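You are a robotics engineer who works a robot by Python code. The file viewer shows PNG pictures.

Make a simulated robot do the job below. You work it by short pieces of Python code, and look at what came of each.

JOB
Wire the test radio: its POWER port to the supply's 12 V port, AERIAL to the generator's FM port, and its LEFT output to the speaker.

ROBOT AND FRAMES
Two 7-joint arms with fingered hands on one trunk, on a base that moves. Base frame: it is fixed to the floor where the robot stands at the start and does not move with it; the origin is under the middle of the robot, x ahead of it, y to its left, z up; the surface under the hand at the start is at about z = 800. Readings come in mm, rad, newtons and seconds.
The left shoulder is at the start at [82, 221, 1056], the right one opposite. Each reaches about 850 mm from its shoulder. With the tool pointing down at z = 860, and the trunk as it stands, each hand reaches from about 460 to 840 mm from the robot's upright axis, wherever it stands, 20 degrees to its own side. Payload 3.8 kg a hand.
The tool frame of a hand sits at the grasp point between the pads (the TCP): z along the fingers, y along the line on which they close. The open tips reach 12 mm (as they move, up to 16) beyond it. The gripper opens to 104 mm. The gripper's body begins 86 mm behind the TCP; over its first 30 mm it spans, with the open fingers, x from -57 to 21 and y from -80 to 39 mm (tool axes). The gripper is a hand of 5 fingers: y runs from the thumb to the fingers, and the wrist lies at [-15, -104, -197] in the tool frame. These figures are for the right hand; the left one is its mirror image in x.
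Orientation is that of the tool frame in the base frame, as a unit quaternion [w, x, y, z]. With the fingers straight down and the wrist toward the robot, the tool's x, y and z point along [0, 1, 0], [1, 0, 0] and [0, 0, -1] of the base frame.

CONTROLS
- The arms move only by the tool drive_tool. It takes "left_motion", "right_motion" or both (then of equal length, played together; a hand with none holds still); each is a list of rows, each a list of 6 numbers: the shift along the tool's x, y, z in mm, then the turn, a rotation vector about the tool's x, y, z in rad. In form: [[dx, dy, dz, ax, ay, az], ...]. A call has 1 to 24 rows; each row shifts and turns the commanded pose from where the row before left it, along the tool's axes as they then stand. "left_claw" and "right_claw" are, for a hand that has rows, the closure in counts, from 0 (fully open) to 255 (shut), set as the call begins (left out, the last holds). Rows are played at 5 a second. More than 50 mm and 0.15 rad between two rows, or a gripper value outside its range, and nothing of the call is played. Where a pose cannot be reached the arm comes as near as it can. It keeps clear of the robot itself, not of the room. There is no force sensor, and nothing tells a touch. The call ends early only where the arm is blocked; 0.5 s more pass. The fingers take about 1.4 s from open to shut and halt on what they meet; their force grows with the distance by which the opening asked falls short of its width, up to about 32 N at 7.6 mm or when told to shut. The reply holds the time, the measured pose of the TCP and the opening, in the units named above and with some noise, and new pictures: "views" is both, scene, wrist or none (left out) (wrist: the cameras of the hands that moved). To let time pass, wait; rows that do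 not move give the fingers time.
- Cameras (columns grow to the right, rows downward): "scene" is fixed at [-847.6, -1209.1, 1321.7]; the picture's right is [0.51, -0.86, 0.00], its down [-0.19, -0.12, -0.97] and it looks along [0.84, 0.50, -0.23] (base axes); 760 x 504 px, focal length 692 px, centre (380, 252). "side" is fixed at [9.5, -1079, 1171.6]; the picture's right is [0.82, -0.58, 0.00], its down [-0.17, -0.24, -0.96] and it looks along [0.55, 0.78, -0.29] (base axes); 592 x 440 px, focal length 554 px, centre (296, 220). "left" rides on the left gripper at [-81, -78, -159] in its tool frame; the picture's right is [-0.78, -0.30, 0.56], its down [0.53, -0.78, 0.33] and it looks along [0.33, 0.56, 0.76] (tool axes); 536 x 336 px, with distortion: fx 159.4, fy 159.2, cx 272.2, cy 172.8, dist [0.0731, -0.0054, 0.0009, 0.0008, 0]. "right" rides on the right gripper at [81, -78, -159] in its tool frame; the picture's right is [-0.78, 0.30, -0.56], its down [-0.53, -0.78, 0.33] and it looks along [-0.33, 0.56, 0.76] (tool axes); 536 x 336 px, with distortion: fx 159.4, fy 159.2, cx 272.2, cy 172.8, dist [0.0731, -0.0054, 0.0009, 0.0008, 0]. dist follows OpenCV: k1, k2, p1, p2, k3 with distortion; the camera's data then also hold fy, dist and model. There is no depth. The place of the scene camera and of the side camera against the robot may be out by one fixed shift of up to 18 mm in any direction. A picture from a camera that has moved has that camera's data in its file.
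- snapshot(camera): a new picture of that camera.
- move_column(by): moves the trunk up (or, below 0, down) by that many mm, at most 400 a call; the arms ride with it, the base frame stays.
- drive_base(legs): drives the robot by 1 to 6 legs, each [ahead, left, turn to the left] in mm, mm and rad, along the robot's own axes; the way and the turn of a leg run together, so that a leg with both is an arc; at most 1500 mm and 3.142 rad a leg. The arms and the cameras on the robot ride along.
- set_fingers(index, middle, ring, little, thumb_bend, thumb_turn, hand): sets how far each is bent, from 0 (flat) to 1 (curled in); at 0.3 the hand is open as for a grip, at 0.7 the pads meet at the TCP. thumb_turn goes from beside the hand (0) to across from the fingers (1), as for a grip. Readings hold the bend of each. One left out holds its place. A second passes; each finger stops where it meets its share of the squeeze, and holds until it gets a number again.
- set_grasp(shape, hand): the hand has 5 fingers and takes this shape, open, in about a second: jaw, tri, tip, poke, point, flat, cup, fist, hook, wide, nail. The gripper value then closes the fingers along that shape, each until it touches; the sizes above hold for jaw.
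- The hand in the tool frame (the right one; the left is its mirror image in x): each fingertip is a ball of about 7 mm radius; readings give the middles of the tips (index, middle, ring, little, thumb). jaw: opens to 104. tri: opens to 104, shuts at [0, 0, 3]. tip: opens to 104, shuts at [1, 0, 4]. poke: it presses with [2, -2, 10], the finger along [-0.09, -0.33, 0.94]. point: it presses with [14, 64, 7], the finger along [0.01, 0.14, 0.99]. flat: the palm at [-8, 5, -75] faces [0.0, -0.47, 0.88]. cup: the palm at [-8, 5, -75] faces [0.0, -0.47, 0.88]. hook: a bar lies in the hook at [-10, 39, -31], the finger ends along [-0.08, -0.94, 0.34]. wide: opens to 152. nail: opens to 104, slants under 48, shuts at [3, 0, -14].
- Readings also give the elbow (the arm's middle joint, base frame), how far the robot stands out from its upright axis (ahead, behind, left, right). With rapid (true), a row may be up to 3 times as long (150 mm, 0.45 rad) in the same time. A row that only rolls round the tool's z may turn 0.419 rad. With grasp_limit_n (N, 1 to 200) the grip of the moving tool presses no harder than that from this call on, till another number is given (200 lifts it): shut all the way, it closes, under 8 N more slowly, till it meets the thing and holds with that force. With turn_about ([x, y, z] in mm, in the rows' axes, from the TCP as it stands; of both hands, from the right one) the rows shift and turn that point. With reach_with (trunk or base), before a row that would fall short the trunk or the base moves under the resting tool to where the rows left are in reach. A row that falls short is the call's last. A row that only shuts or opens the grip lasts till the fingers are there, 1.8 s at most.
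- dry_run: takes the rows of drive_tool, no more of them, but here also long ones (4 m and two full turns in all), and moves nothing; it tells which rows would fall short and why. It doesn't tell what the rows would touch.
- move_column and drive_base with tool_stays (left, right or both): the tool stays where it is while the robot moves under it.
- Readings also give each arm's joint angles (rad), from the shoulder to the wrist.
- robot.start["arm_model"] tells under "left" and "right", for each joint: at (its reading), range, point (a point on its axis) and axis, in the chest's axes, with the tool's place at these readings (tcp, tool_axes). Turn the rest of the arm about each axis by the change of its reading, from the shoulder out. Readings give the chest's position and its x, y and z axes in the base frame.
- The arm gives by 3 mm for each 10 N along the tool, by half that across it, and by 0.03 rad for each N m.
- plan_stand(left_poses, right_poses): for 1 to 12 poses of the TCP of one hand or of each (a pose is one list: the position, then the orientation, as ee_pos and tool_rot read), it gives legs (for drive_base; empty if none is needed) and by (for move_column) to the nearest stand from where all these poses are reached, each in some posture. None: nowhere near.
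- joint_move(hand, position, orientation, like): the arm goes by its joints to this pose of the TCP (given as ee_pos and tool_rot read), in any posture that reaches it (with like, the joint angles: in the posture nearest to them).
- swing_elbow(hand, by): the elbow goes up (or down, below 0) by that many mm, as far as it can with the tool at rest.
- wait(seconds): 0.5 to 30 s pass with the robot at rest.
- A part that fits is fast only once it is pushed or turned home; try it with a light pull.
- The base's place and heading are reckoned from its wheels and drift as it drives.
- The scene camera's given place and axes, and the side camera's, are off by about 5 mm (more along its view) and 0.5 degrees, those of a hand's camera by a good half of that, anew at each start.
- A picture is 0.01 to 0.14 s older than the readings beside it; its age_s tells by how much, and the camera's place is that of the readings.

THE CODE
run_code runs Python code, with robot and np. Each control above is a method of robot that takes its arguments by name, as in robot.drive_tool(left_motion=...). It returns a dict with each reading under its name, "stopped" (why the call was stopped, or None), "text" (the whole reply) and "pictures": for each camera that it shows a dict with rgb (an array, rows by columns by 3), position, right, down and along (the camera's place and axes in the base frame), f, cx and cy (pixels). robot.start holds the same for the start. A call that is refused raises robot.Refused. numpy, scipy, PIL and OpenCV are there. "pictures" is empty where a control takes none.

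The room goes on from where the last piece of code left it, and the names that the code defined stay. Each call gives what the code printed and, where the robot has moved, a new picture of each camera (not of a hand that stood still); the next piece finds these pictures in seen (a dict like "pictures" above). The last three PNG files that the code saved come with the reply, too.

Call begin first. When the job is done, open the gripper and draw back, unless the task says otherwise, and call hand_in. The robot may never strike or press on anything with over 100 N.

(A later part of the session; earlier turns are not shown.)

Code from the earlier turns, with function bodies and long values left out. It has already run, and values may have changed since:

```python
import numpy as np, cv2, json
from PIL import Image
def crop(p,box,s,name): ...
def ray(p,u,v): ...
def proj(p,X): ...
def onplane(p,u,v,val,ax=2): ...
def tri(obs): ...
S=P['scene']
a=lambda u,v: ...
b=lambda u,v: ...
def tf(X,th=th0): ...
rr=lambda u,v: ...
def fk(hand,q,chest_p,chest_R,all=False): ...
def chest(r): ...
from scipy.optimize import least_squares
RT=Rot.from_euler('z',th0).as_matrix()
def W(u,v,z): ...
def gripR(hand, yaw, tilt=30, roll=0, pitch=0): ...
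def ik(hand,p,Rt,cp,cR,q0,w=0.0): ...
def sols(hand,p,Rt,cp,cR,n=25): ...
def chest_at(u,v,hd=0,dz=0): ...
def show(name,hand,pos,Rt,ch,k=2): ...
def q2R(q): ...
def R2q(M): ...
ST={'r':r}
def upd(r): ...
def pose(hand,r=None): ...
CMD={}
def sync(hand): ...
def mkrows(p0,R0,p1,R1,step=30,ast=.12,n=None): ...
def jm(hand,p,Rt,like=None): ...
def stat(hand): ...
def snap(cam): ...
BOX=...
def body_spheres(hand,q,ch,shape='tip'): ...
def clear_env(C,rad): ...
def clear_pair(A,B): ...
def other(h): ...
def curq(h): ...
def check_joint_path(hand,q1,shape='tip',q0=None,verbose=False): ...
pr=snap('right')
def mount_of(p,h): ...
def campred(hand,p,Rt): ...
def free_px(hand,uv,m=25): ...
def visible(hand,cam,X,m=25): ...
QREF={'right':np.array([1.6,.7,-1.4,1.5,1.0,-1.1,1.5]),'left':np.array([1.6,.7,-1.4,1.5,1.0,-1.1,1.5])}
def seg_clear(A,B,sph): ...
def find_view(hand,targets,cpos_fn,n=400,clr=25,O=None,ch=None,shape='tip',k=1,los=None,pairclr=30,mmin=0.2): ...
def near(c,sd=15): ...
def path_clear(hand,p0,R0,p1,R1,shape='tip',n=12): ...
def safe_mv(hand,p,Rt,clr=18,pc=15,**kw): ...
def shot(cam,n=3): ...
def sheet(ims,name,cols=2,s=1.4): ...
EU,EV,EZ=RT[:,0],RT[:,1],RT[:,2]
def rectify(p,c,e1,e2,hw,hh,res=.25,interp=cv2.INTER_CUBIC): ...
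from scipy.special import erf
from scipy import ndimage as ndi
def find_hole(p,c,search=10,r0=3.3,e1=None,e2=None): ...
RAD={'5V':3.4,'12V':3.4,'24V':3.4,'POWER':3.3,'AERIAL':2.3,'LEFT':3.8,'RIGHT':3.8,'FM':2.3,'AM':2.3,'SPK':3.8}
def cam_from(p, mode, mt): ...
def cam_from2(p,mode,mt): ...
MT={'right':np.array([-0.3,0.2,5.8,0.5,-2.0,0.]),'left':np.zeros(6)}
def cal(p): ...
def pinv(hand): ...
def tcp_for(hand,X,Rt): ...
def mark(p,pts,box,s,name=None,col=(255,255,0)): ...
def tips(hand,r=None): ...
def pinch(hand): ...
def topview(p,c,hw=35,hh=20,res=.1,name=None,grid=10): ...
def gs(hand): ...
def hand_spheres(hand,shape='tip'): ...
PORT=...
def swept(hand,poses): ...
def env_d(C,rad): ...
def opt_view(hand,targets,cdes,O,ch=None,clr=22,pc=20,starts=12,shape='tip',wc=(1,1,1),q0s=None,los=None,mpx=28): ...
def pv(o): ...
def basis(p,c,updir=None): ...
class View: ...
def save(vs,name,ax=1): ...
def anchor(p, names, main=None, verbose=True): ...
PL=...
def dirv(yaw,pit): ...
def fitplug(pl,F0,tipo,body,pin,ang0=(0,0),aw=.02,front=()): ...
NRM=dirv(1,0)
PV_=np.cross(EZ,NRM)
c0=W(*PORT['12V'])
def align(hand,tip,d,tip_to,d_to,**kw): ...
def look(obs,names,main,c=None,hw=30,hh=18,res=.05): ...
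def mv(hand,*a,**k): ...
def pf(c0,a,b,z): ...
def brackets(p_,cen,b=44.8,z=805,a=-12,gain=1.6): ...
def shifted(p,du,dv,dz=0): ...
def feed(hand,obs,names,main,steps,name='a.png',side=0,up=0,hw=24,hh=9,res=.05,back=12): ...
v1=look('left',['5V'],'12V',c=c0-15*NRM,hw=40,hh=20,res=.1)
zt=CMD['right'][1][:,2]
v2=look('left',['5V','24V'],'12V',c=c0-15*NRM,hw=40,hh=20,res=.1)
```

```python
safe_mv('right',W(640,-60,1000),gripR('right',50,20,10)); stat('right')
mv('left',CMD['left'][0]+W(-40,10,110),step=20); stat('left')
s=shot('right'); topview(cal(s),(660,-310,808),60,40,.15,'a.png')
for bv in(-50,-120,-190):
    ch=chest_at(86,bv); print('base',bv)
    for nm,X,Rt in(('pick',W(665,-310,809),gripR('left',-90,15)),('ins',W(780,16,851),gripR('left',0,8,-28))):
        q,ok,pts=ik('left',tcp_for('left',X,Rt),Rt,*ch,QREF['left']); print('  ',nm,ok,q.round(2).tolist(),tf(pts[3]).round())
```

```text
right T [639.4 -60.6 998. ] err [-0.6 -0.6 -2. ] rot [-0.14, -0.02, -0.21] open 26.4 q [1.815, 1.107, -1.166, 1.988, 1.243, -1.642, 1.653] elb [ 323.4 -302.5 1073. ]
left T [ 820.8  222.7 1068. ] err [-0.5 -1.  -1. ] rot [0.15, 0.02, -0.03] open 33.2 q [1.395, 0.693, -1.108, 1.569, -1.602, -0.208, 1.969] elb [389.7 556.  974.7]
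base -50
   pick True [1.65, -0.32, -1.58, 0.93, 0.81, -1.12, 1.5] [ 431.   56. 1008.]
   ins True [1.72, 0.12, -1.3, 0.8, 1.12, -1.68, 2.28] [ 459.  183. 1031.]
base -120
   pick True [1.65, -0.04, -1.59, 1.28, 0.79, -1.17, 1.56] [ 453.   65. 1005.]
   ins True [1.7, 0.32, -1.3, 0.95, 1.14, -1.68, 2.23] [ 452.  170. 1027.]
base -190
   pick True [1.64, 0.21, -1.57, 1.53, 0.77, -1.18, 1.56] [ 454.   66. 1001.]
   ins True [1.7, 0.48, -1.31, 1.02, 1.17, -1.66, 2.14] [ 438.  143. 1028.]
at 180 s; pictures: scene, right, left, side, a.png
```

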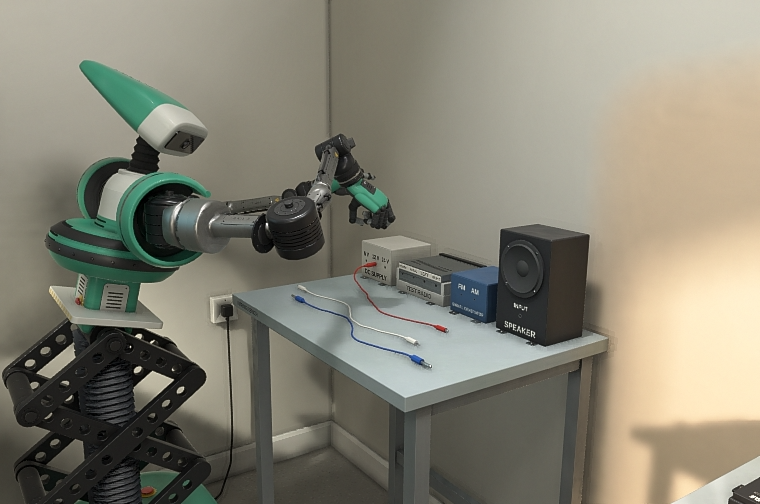

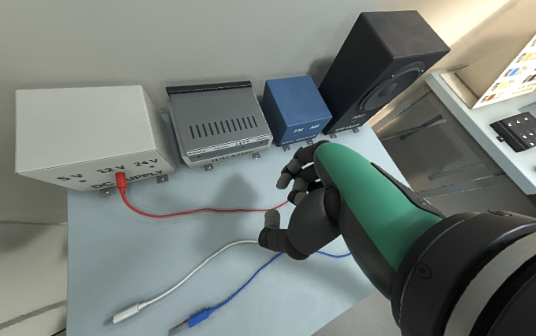

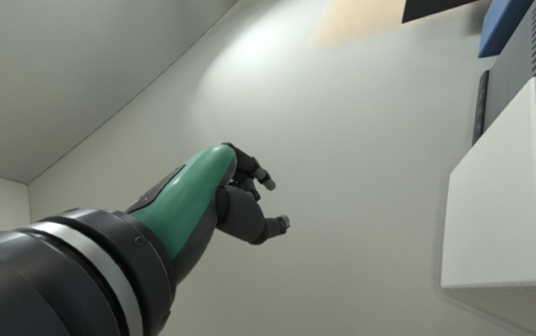

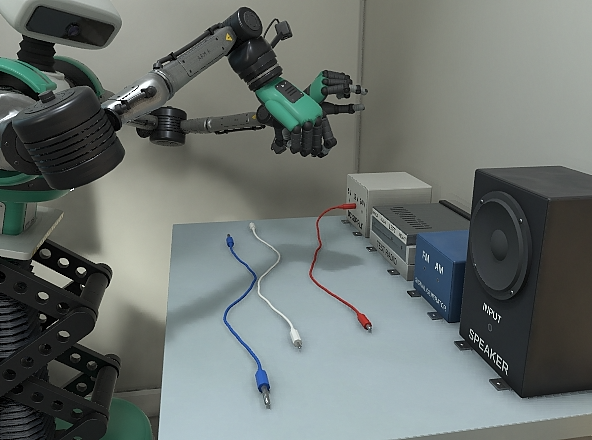

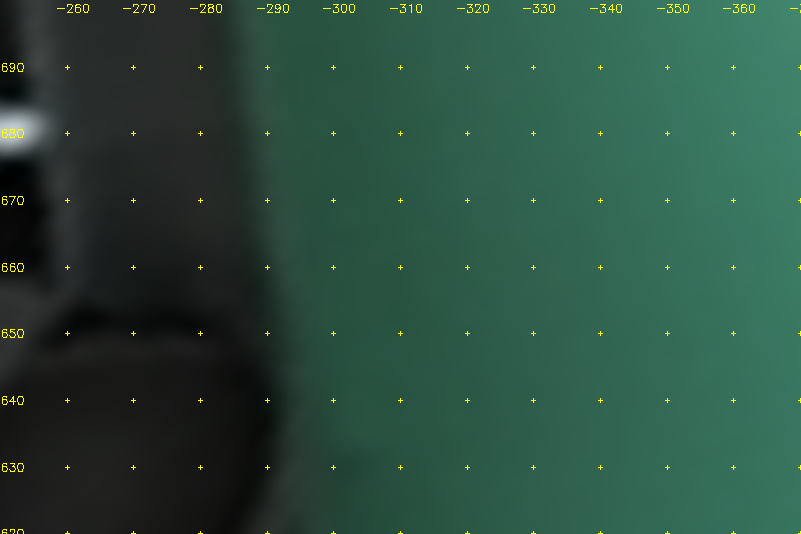

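```python
for n,p_,u,v in [('t2',pr,435,142),('t2',pr,505,222),('t2',S,712,500),('t2',S,759,452)]: print(n,tf(onplane(p_,u,v,800)))
safe_mv('right',W(560,-120,1100),gripR('right',70,25,0)); stat('right')
r=upd(robot.drive_base(legs=[[0,-315,0]])); print(r['robot x, y, heading'],tf(list(r['robot x, y, heading'][:2])+[0]),r['stands out']); sync('left');sync('right');stat('left');stat('right')
upd(robot.set_grasp(shape='nail',hand='left')); mv('left',claw=192)
Rg=gripR('left',-90,15); pg=tcp_for('left',W(650,-120,1020),Rg)
q,ok,pts=ik('left',pg,Rg,*chest(ST['r']),QREF['left']); print(q.round(2).tolist(),ok,check_joint_path('left',q,verbose=True)); print(path_clear('left',*CMD['left'],pg,Rg))
mv('left',pg,Rg,dry=True)
```

```text
t2 [ 962.9 -945.9  800. ]
t2 [ 626.1 -939.6  800. ]
t2 [  558.8 -1029.3   800. ]
t2 [ 734.2 -998.8  800. ]
right T [ 559.8 -120.3 1099.2] err [-0.2 -0.3 -0.8] rot [0.21, -0.11, -0.18] open 26.4 q [1.888, 1.496, -0.953, 2.126, 1.583, -1.482, 1.164] elb [ 215.9 -344.7 1083.1]
[20.7, -172.9, -0.425] [  91.8 -148.     0. ] [752.0, 385.0, 466.0, 577.0]
left T [ 823.4  -87.1 1068.2] err [0. 0. 0.] rot [0.0, 0.0, 0.0] open 33.2 q [1.395, 0.693, -1.119, 1.562, -1.621, -0.218, 1.993] elb [389.  242.3 976.6]
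right T [ 563.3 -431.1 1099.7] err [0. 0. 0.] rot [0.0, 0.0, 0.0] open 26.4 q [1.888, 1.496, -0.953, 2.129, 1.581, -1.478, 1.166] elb [ 217.1 -656.9 1082. ]
0.0 [ 823.4  -90.1 1068.9] (89.56068043092091, 'table', 45) 350
0.07 [ 819.7  -90.8 1099.9] (96.9877683958002, 'table', 45) 353
0.14 [ 818.2  -87.5 1125.5] (104.63891632980761, 'table', 45) 334
0.21 [ 818.7  -81.9 1144.4] (112.48204481681552, 'table', 45) 316
0.29 [ 820.6  -75.6 1155.9] (120.48873259165424, 'table', 45) 303
0.36 [ 822.8  -70.1 1159.7] (128.62992183107565, 'table', 45) 294
0.43 [ 824.2  -66.8 1156.1] (129.56526999691846, 'wall', 43) 289
0.5 [ 823.   -66.5 1145.9] (126.15080697957956, 'wall', 43) 286
0.57 [ 817.9  -69.6 1129.9] (126.18190809174985, 'wall', 43) 282
0.64 [ 807.3  -75.8 1109.8] (131.21195787714294, 'wall', 43) 272
0.71 [ 790.2  -84.6 1087. ] (142.56811971691252, 'wall', 43) 262
0.79 [ 765.9  -94.8 1063.4] (157.97267903489603, 'wall', 44) 252
0.86 [ 734.  -105.2 1040.8] (168.59924877495945, 'radio', 41) 241
0.93 [ 695.1 -114.3 1020.9] (159.67957838263183, 'radio', 43) 230
1.0 [ 649.9 -120.6 1005.3] (164.29452314866953, 'radio', 43) 219
[1.9, 0.65, -1.3, 1.86, 1.2, -1.41, 1.28] True [89.56068043092091, 218.99436766380012]
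(127.87303006929787, 218.30704538595506)
every row is in reach
at 187 s; pictures: scene, right, left, side
```

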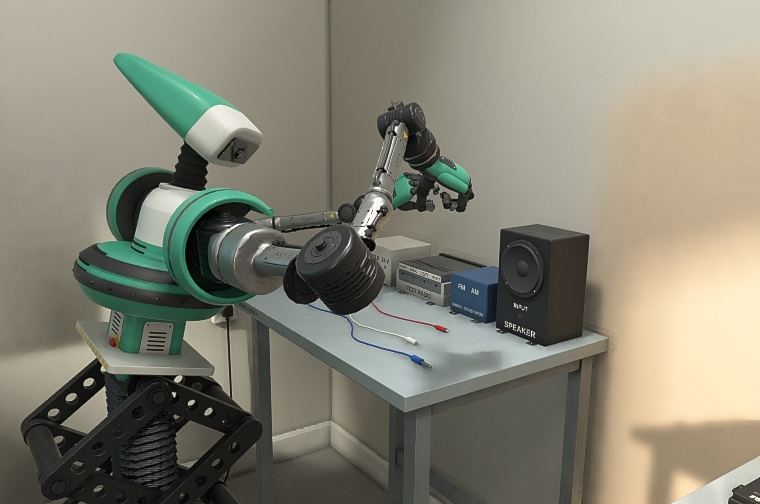

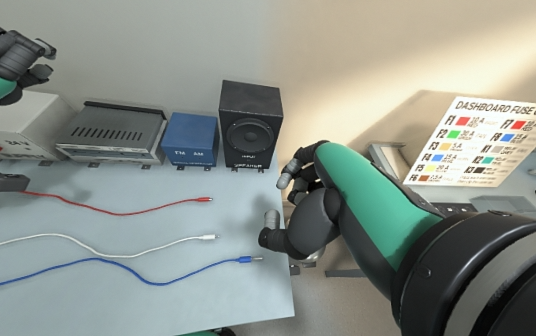

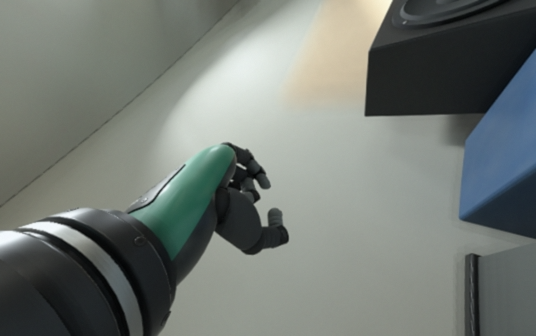

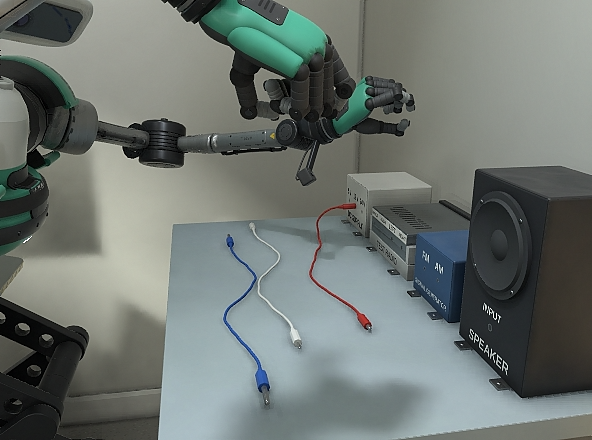

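```python
mv('left',pg,Rg,step=25,ast=.12); stat('left')
PORT.update({'FM':(782,-255,858),'AM':(783,-302,858),'SPK':(788,-440,855)})
BOX['gen']=([778,-338,800],[885,-220,905]); BOX['table2']=([450,-1800,0],[960,-935,1100])
mv('right',W(520,-520,1120)); stat('right')
O=body_spheres('right',curq('right'),chest(ST['r']))
LV=[]
for cd,tg in [((640,-120,990),['POWER','AM']),((680,-200,910),['RIGHT','AM']),((690,-40,905),['POWER','RIGHT']),((680,-330,920),['FM','SPK']),((640,-280,980),['RIGHT','SPK'])]:
    o=opt_view('left',[W(*PORT[k]) for k in tg],cd,O,clr=30,pc=40,starts=5)[0]; pv(o); LV.append(o)
```

```text
left T [ 649.1 -122.6 1005.2] err [-0.9 -1.8 -0.2] rot [-0.06, 0.31, -0.1] open 25.5 q [2.0, 0.651, -1.375, 1.847, 1.267, -1.379, 1.3] elb [ 417.8  229.9 1104.5]
right T [ 519.6 -522.7 1116.8] err [-0.4 -2.7 -3.2] rot [0.16, 0.01, 0.01] open 26.4 q [1.881, 1.721, -0.853, 2.023, 1.766, -1.511, 0.885] elb [ 156.3 -659.6 1074.5]
cost 5 cam [ 634. -119.  996.] tcp [813. -69. 939.] env 34 pair 403 vis 0.00 [1.55, 0.62, -1.24, 1.66, 0.39, -0.9, 0.63] elb [415. 224. 996.] px [305. 299.]
cost 10 cam [ 668. -202.  912.] tcp [ 860. -186.  939.] env 30 pair 366 vis 0.00 [1.62, 0.24, -1.44, 1.29, 0.02, -0.76, 0.33] elb [ 455.  117. 1001.] px [403. 303.]
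cost 304 cam [696.  39. 888.] tcp [ 757. -145.  906.] env 30 pair 453 vis 0.00 [1.73, 0.75, -1.81, 1.7, 2.19, 0.07, 2.79] elb [ 399.  255. 1027.] px [524.  24.]
cost 61 cam [ 649. -323.  936.] tcp [ 836. -278.  968.] env 29 pair 274 vis 0.00 [1.79, -0.01, -1.71, 1.16, -0.11, -0.97, 1.05] elb [ 462.   44. 1042.] px [400. 304.]
cost 40 cam [ 634. -283. 1009.] tcp [ 688. -236.  827.] env 30 pair 249 vis 0.00 [1.69, 0.2, -1.56, 1.56, 0.75, -1.43, 2.07] elb [ 459.  107. 1018.] px [215. 120.]
at 192 s; pictures: scene, right, left, side
```

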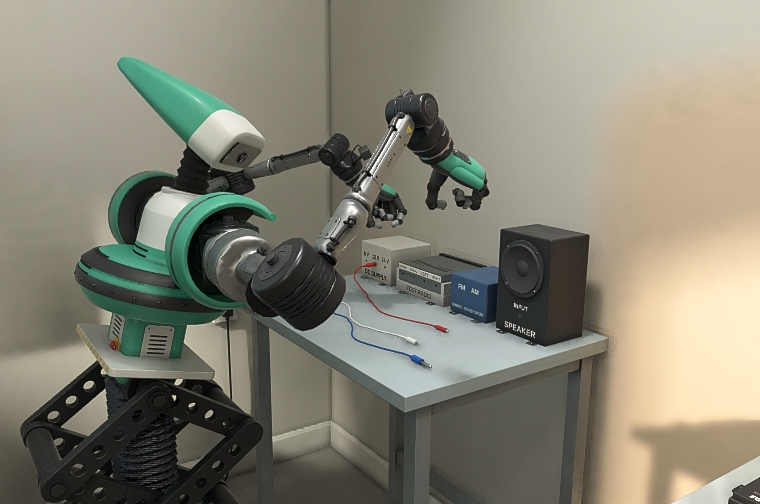

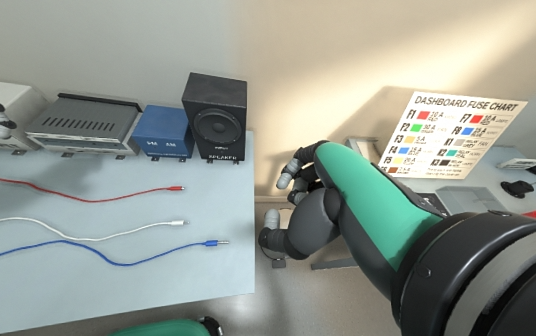

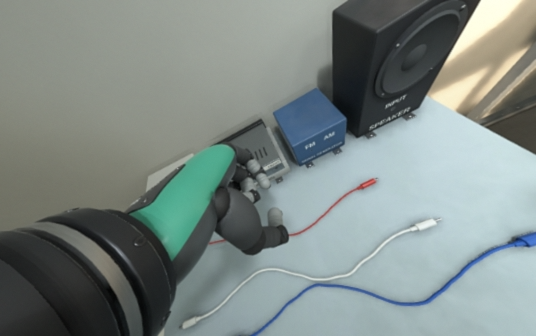

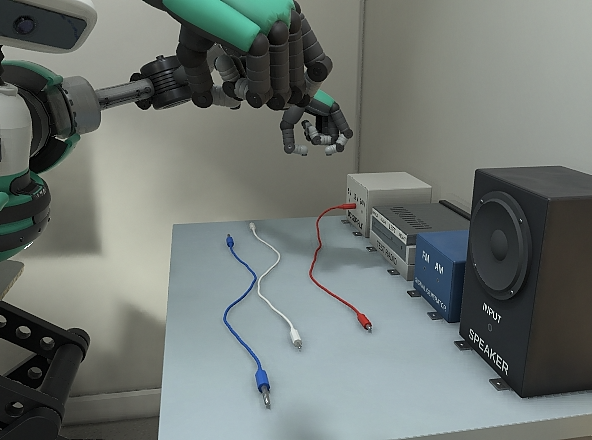

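```python
LVW=[]
for i in (0,1,3,4):
    o=LV[i]
    p_=o['p']+(W(0,0,25) if i==4 else 0)
    safe_mv('left',p_,o['R'],step=25); upd(robot.wait(seconds=.5)); stat('left'); LVW.append(shot('left'))
sheet(LVW,'a.png')
names=['POWER','AERIAL','LEFT','RIGHT','FM','AM','SPK']
rows=[np.concatenate([rectify(cal(v_),W(*PORT[k]),-EV,-EZ,24,20,.25) for k in names],1) for v_ in LVW]
Image.fromarray(np.clip(np.concatenate(rows,0)*1.3,0,255).astype(np.uint8)).save('b.png')
```

```text
left T [813.2 -71.3 939.2] err [-0.2 -2.1  0.1] rot [0.14, 0.21, 0.16] open 25.5 q [1.874, 0.648, -1.649, 1.653, 0.457, -0.81, 0.915] elb [ 417.9  228.  1065.5]
left T [ 860.1 -189.5  940.1] err [-0.3 -3.2  0.9] rot [0.03, 0.1, -0.2] open 25.5 q [1.913, 0.213, -1.841, 1.292, 0.136, -0.747, 0.681] elb [ 458.4  112.9 1070.8]
left T [ 835.4 -279.7  967.8] err [-0.2 -1.7  0.1] rot [0.12, -0.02, 0.04] open 25.5 q [1.777, -0.016, -1.682, 1.155, -0.117, -0.965, 1.028] elb [ 463.5   43.9 1040.9]
left T [ 688.2 -239.1  851.9] err [ 0.7 -2.7 -0.4] rot [-0.02, -0.01, -0.04] open 25.5 q [1.356, 0.106, -1.121, 1.567, 0.403, -1.656, 1.765] elb [436.3  81.1 935.9]
at 204 s; pictures: scene, left, side, a.png, b.png
```

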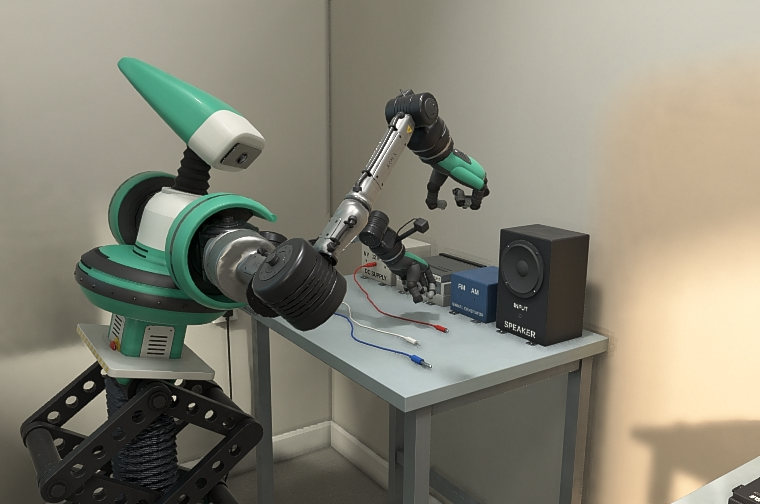

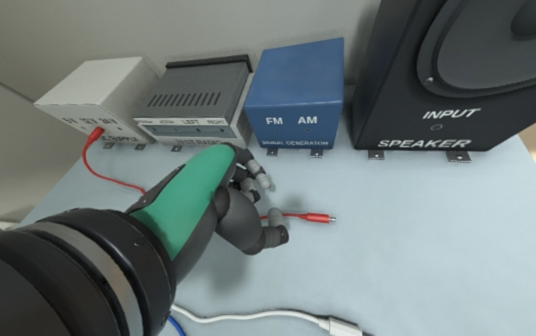

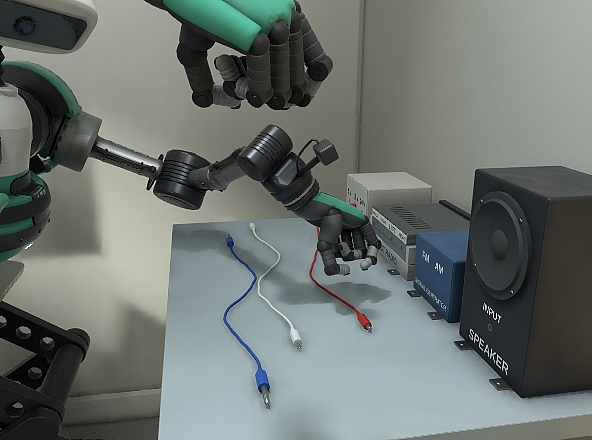

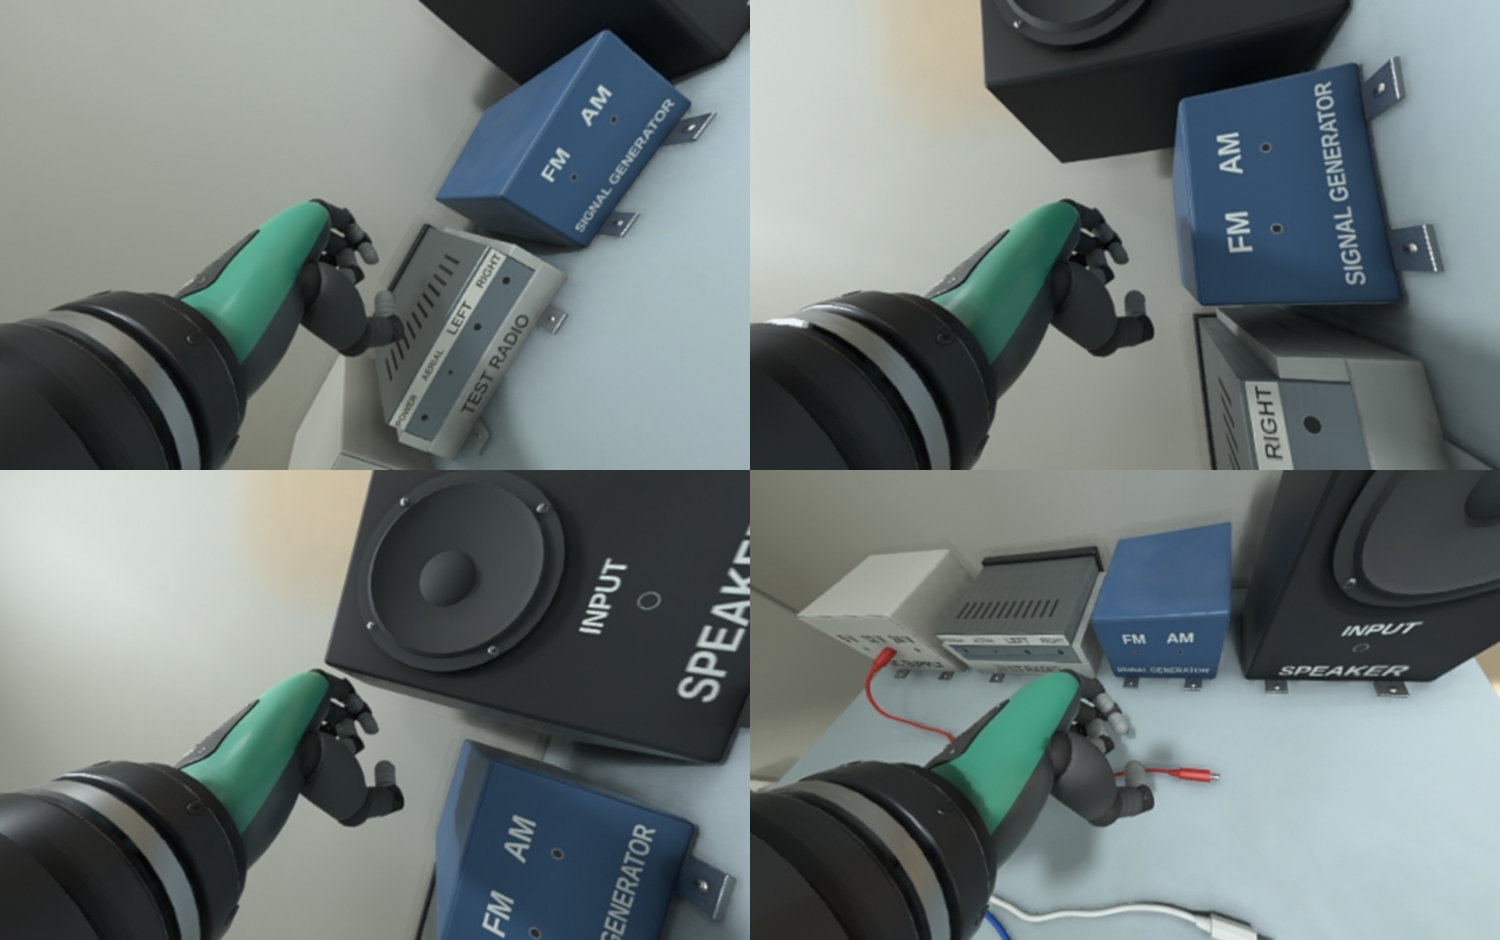

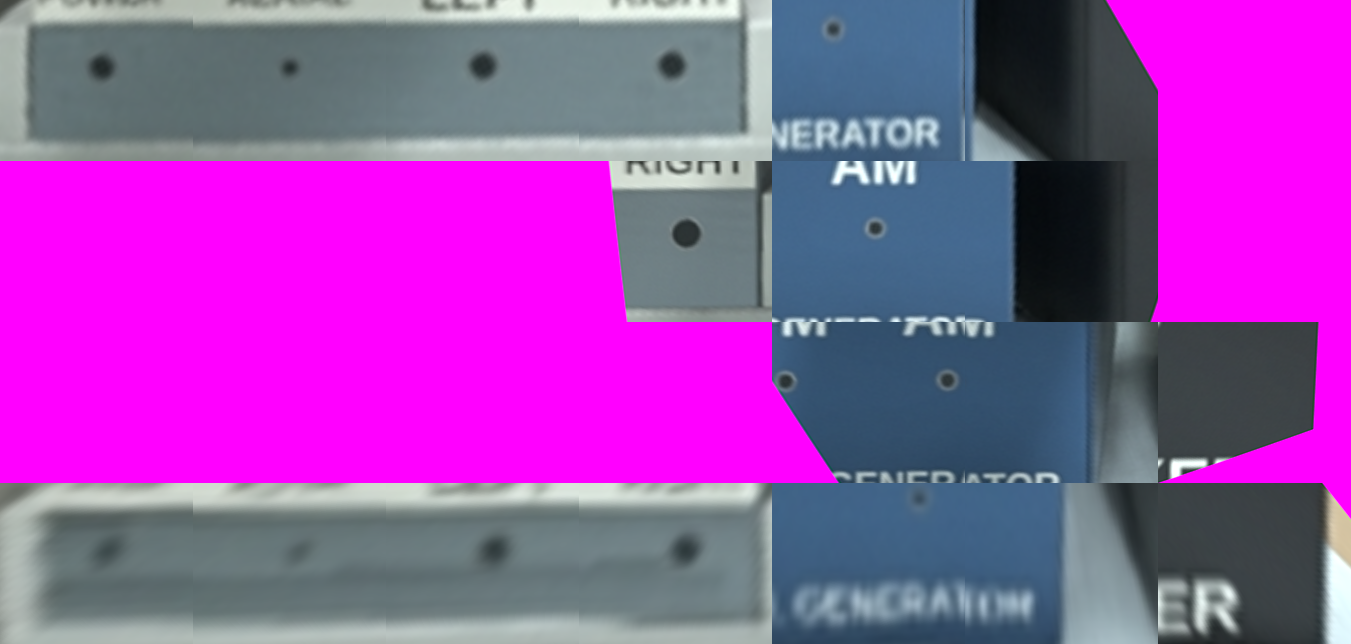

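```python
def sp(i,x,y): return (cal(LVW[i]),x/1.4-.15,y/1.4-.15)
for k,o in {'FM':[sp(0,574,177),sp(1,526,228),sp(2,534,463)],'AM':[sp(0,613,119),sp(1,515,147),sp(2,557,384)],'SPK':[sp(2,649,131),sp(3,610,178)]}.items():
    X,e=tri(o); print(k,tf(X),e); PORT[k]=tuple(tf(X))
RAD.update({'FM':2.1,'AM':2.1,'SPK':3.6})
def find_hole(p,c,search=10,r0=3.3,e1=None,e2=None):
    e1=-EV; e2=-EZ; res=.25; hw=search+7
    im=rectify(p,c,e1,e2,hw,hw,res); bad=(im[...,0]-im[...,1]>100)&(im[...,2]-im[...,1]>100); g=im[...,1].copy()
    if bad.mean()>.7: return None
    g[bad]=np.median(g[~bad])
    n=g.shape[0]; xs=(np.arange(n)-(n-1)/2)*res; X,Y=np.meshgrid(xs,xs)
    k=np.hypot(*np.meshgrid(*[np.arange(-5.5,5.6,res)]*2)); inn=(k<r0-.3)*1.; ring=((k>r0)&(k<r0+1.0))*1.
    resp=ndi.correlate(g,ring/ring.sum()-inn/inn.sum(),mode='nearest')
    resp[(np.abs(X)>search)|(np.abs(Y)>min(search,6))]=-1e9
    i,j=np.unravel_index(resp.argmax(),resp.shape); x0,y0=xs[j],xs[i]
    m=np.hypot(X-x0,Y-y0)<r0+3.2
    if (bad&(np.hypot(X-x0,Y-y0)<r0+1.5)).any(): return None
    m&=~ndi.binary_dilation(bad,iterations=3)
    def f(t):
        d=np.hypot(X[m]-t[0],Y[m]-t[1]); sg=abs(t[3])*1.414; s=.5*(1+erf((d-t[2])/sg)); s2=.5*(1+erf((d-t[2]-.5)/sg))
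        return np.r_[t[4]+(t[8]-t[4])*s+(t[5]+t[6]*(X[m]-x0)+t[7]*(Y[m]-y0)-t[8])*s2-g[m],(t[2]-r0)*30]
    s=least_squares(f,[x0,y0,r0,.5,g[m].min(),np.percentile(g[m],70),0,0,g[m].max()],loss='soft_l1',f_scale=4)
    Pw=c+s.x[0]*e1+s.x[1]*e2
    return proj(p,Pw),s.x[2],Pw,np.sqrt(np.mean(s.fun**2))
OB=[]
for i,v_ in enumerate(LVW):
    for k in names:
        o=find_hole(cal(v_),W(*PORT[k]),search=7,r0=RAD[k])
        if o is not None and o[3]<7: OB.append((i,k,o[0])); print(i,k,o[0],'r %.2f'%o[1],tf(o[2])-PORT[k],'rms %.1f'%o[3])
def f(x):
    cams=[cam_from(v_,'ee',x[:6]) for v_ in LVW]
    def pt(k):
        if k in('FM','AM'): return W(x[9],x[10],x[11])+(-47*PV_ if k=='AM' else 0)
        if k=='SPK': return W(*x[12:15])
        return W(*PORT[k])+W(*x[6:9])
    return np.r_[np.concatenate([proj(cams[i],pt(k))-uv for i,k,uv in OB]),x[:3]/8,x[3:6]/3,x[8]]
s=least_squares(f,np.r_[np.zeros(9),PORT['FM'],PORT['SPK']],loss='soft_l1',f_scale=.7); print(s.x,np.sqrt(np.mean(s.fun[:-7]**2))); print(s.fun[:-7])
```

```text
FM [ 804.  -219.3  851.4] [0.6 0.7 0.4]
AM [ 804.8 -266.3  851.4] [0.8 0.9 0.3]
SPK [ 804.7 -409.3  852.3] [0.8 0.8]
0 POWER [303. 298.] r 3.08 [ 0.  -1.4  3.2] rms 1.3
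0 AERIAL [321.5 265.8] r 1.93 [ 0.  -0.1  3.2] rms 0.8
0 LEFT [340.8 233.2] r 3.31 [ 0.  -0.1  3.6] rms 1.2
0 RIGHT [361.3 200.1] r 3.47 [0.  0.9 3.8] rms 1.7
0 FM [409.8 126.3] r 2.12 [ 0.   0.6 -0.1] rms 1.2
0 AM [438.2  85. ] r 2.08 [-0.   0.8 -0.1] rms 1.6
1 RIGHT [401.4 303.2] r 3.52 [ 0.  -2.8  1.9] rms 1.9
1 FM [375.9 163. ] r 2.20 [ 0.  -0.5 -0.4] rms 2.7
1 AM [368.1 105. ] r 2.17 [-0.  -0.8 -0.4] rms 1.9
2 AM [397.9 274. ] r 2.22 [ 0.   0.2 -0.2] rms 1.6
2 SPK [463.3  93.1] r 3.64 [ 0.  -1.1  0.2] rms 3.5
3 POWER [153.9 128.9] r 3.33 [ 0.  -2.9  3.1] rms 3.1
3 AERIAL [175.2 129.3] r 2.30 [ 0.  -2.3  2.9] rms 2.2
3 LEFT [197.8 129.7] r 3.05 [ 0.  -3.   3.2] rms 3.0
3 RIGHT [221.6 129.9] r 3.86 [ 0.  -2.6  3.4] rms 3.7
3 FM [276.2 130. ] r 2.04 [ 0.   1.1 -1.7] rms 0.9
3 AM [306.9 129.7] r 2.18 [ 0.   1.4 -1.7] rms 1.1
3 SPK [436.1 126.8] r 3.66 [0.  0.7 0.4] rms 6.3
[   0.1    1.4   -0.3    1.     0.9   -0.5    2.8    0.    -0.1  803.  -219.4  850.6  809.1 -413.3  848.7] 0.25487228921580646
[-0.1 -0.4  0.1 -0.9  0.1 -0.2  0.2 -0.3  0.   0.  -0.1  0.1  0.1  0.7 -0.1 -0.3 -0.2  0.1  0.1  0.   0.   0.   0.2 -0.1  0.2 -0.1 -0.3  0.  -0.4
  0.1 -0.2  0.2  0.1  0.3  0.   0. ]
at 204 s; pictures: none, as the robot has not moved
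```

```python
MT['left']=s.x[:6].copy()
for k in ['5V','12V','24V','POWER','AERIAL','LEFT','RIGHT']: PORT[k]=tuple(np.array(PORT[k])+[2.8,0,0])
PORT.update({'FM':(803.1,-219.4,850.8),'AM':(803.9,-266.4,850.8),'SPK':(806.5,-411.2,850.8)})
BOX['gen']=([800,-300,800],[905,-188,900]); BOX['spk']=([797,-492,800],[945,-333,1042]); BOX['supply']=([795,70,800],[905,220,908]);BOX['radio']=([797,-160,800],[935,50,890])
sr=shot('right')
Image.fromarray(np.concatenate([topview(cal(s_),(685,-312,809),45,22,.1) for s_ in (LVW[3],sr)],0)).save('a.png')
```

```text
at 204 s; pictures: a.png
```

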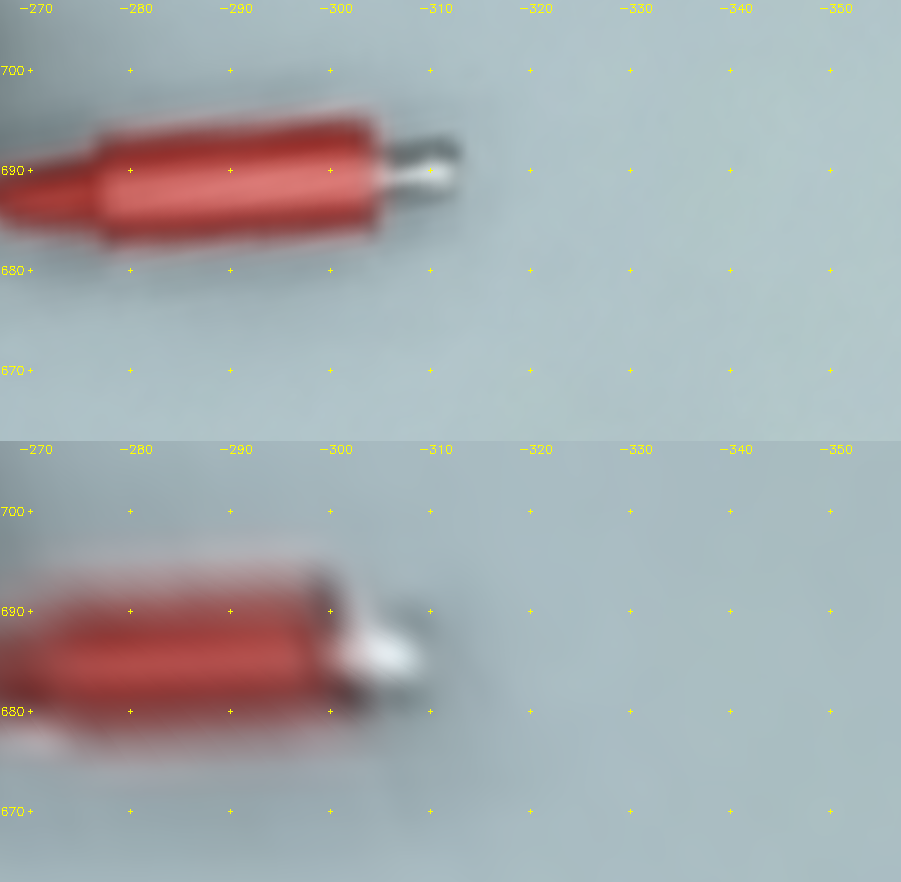

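```python
def descend(hand,u,v,Rg,zs=(822,816,812,810,808.5,807)):
    for z in zs:
        r=mv(hand,tcp_for(hand,W(u,v,z),Rg),Rg,step=8); e=pose(hand)[0]-CMD[hand][0]
        print(z,tf(pinch(hand)),RT.T@e,r[hand+'_opening'],r[hand+'_fingertips'][0],r[hand+'_fingertips'][4])
        if e[2]>2.6 and z<815: break
Rg=gripR('left',-86.4,20)
mv('left',tcp_for('left',W(688.5,-288.8,850),Rg),Rg,step=15,claw=190); mv('left',tcp_for('left',W(688.5,-288.8,832),Rg),step=10); upd(robot.wait(seconds=.5)); stat('left')
s1=shot('left')
descend('left',688.5,-288.8,Rg)
s2=shot('left'); sd=shot('side')
Image.fromarray(np.concatenate([topview(cal(s_),(688,-292,809),40,24,.1) for s_ in (s1,s2)],0)).save('a.png')
crop(sd,(300,250,420,360),8,'b.png')
```

```text
left T [ 687.8 -292.8  816. ] err [-0.9 -1.9 -1.5] rot [0.05, 0.23, 0.09] open 25.5 q [1.356, 0.077, -1.187, 1.436, 0.518, -1.319, 1.379] elb [436.   73.1 933.2]
822 [ 687.  -290.5  821.4] [-1.5 -1.7 -0.6] 25.5 [-2.5, 20.2, -14.5] [-1.7, -21.5, -14.4]
816 [ 688.3 -291.3  815.3] [-0.3 -2.5 -0.7] 25.5 [-2.5, 20.2, -14.5] [-1.7, -21.5, -14.4]
812 [ 689.8 -289.5  810.7] [ 1.2 -0.7 -1.3] 25.5 [-2.5, 20.2, -14.5] [-1.7, -21.5, -14.4]
810 [ 687.  -291.4  809.2] [-1.6 -2.6 -0.8] 25.5 [-2.5, 20.2, -14.5] [-1.7, -21.5, -14.4]
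808.5 [ 689.5 -290.3  807.4] [ 0.9 -1.5 -1.1] 25.5 [-2.5, 20.2, -14.5] [-2.9, -21.2, -15.1]
807 [ 689.6 -290.4  807.2] [ 1.1 -1.5  0.2] 25.5 [-2.5, 20.2, -14.5] [-2.9, -21.2, -15.1]
at 209 s; pictures: scene, left, side, a.png, b.png
```

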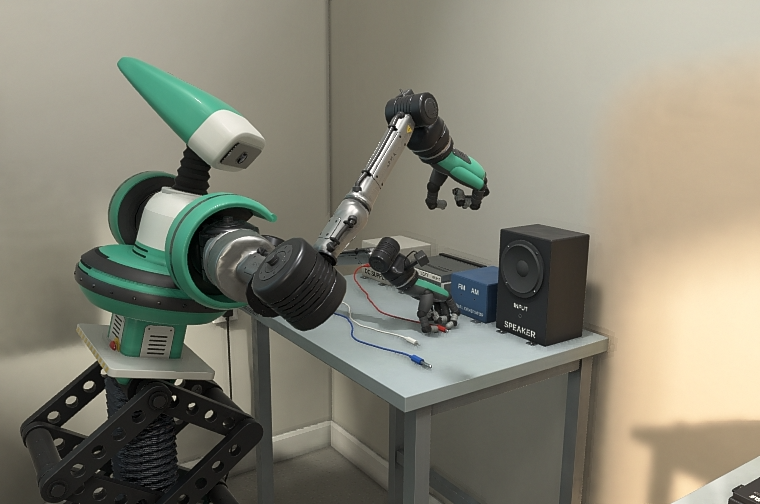

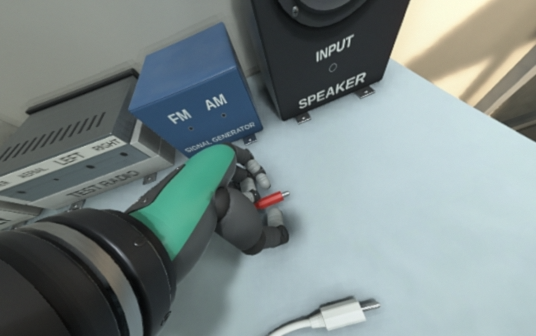

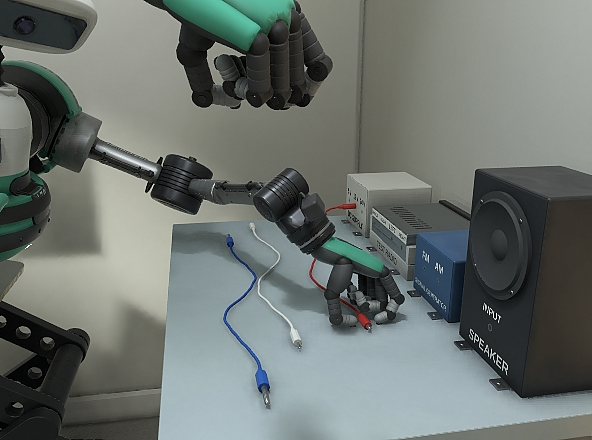

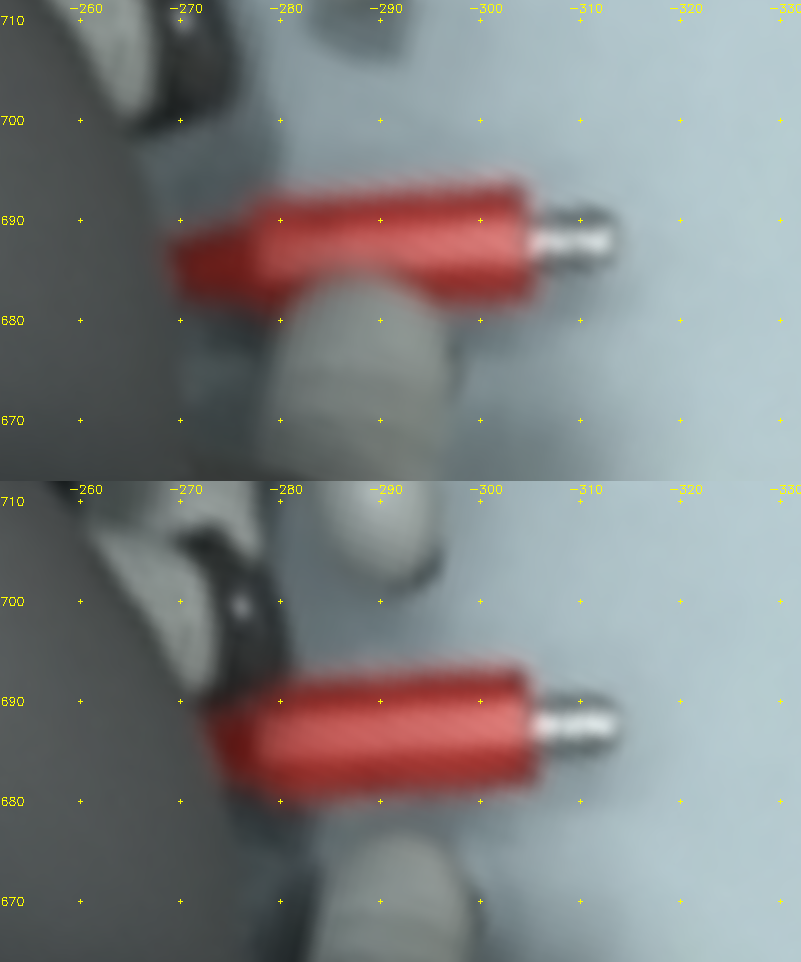

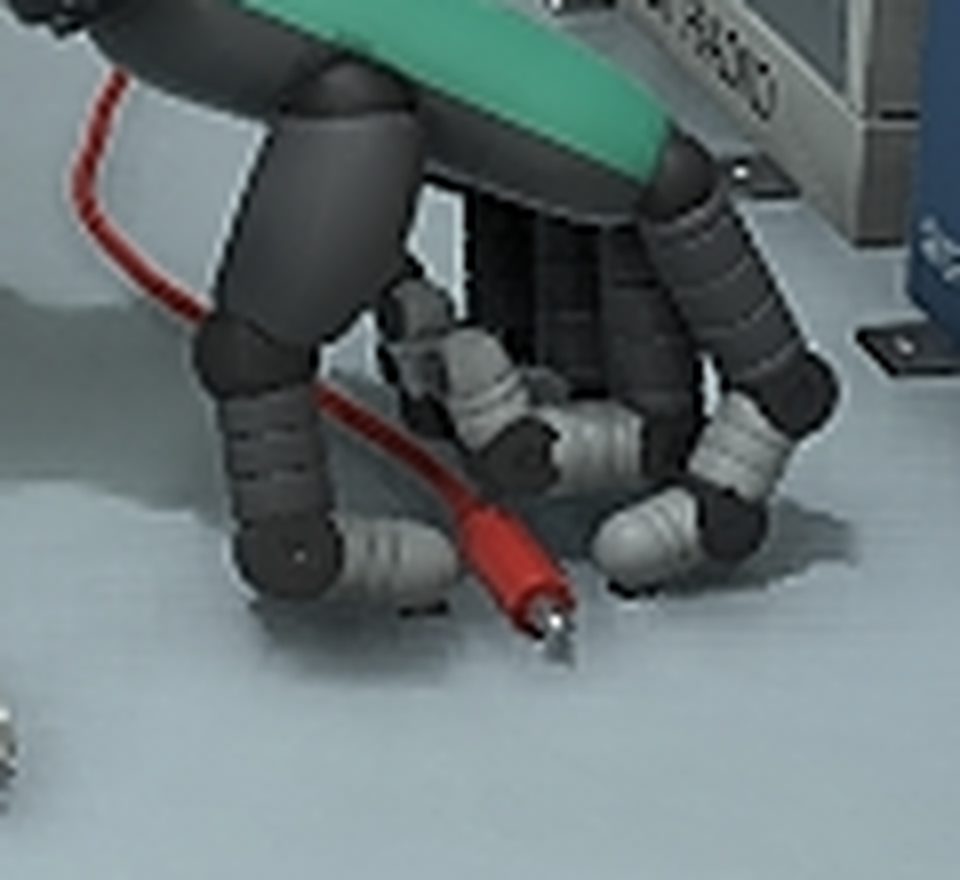

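```python
mv('left',tcp_for('left',W(686.5,-286,810),Rg))
descend('left',686.5,-286,Rg,zs=(807,805.5,804,802.8))
sd0=shot('side')
def grab(hand,force=25):
    mv(hand,claw=255,grasp_limit_n=5); upd(robot.wait(seconds=.5)); gs(hand); s0=shot(hand)
    mv(hand,CMD[hand][0]+W(0,0,11),step=5); gs(hand); s1=shot(hand)
    mv(hand,claw=255,grasp_limit_n=force); upd(robot.wait(seconds=.6)); gs(hand); s2=shot(hand)
    box=(245,170,315,240) if hand=='right' else (235,170,305,240)
    Image.fromarray(np.concatenate([mark(cal(s),list(tips(hand,s['r'])[[0,4]]),box,7) for s in(s0,s1,s2)],1)).save('a.png')
grab('left'); sd=shot('side')
Image.fromarray(np.concatenate([mark(s_,[],(320,280,410,345),8) for s_ in(sd0,sd)],1)).save('b.png')
```

```text
807 [ 686.6 -288.1  808.4] [ 0.  -2.1  1.4] 26.9 [-2.2, 21.0, -14.4] [-2.1, -20.5, -15.0]
805.5 [ 686.6 -288.   807.9] [ 0.1 -2.   2.4] 26.9 [-2.4, 19.3, -14.0] [-1.8, -20.8, -16.3]
804 [ 686.9 -288.6  807.2] [ 0.4 -2.6  3.2] 26.9 [-2.4, 19.3, -14.0] [-3.7, -20.4, -15.3]
open 8.6 [ -3.7   9.  -13.8] [ -3.7 -13.9 -15.1] dist 22.9 pinch [ 687.1 -288.6  807. ]
open 6.2 [ -3.8   8.2 -13. ] [ -2.4 -13.1 -14.2] dist 21.4 pinch [ 686.5 -289.4  815.4]
open 5.5 [ -3.9   7.6 -13.8] [ -2.9 -13.7 -14.9] dist 21.4 pinch [ 686.7 -289.3  815.3]
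at 216 s; pictures: scene, left, side, a.png, b.png
```

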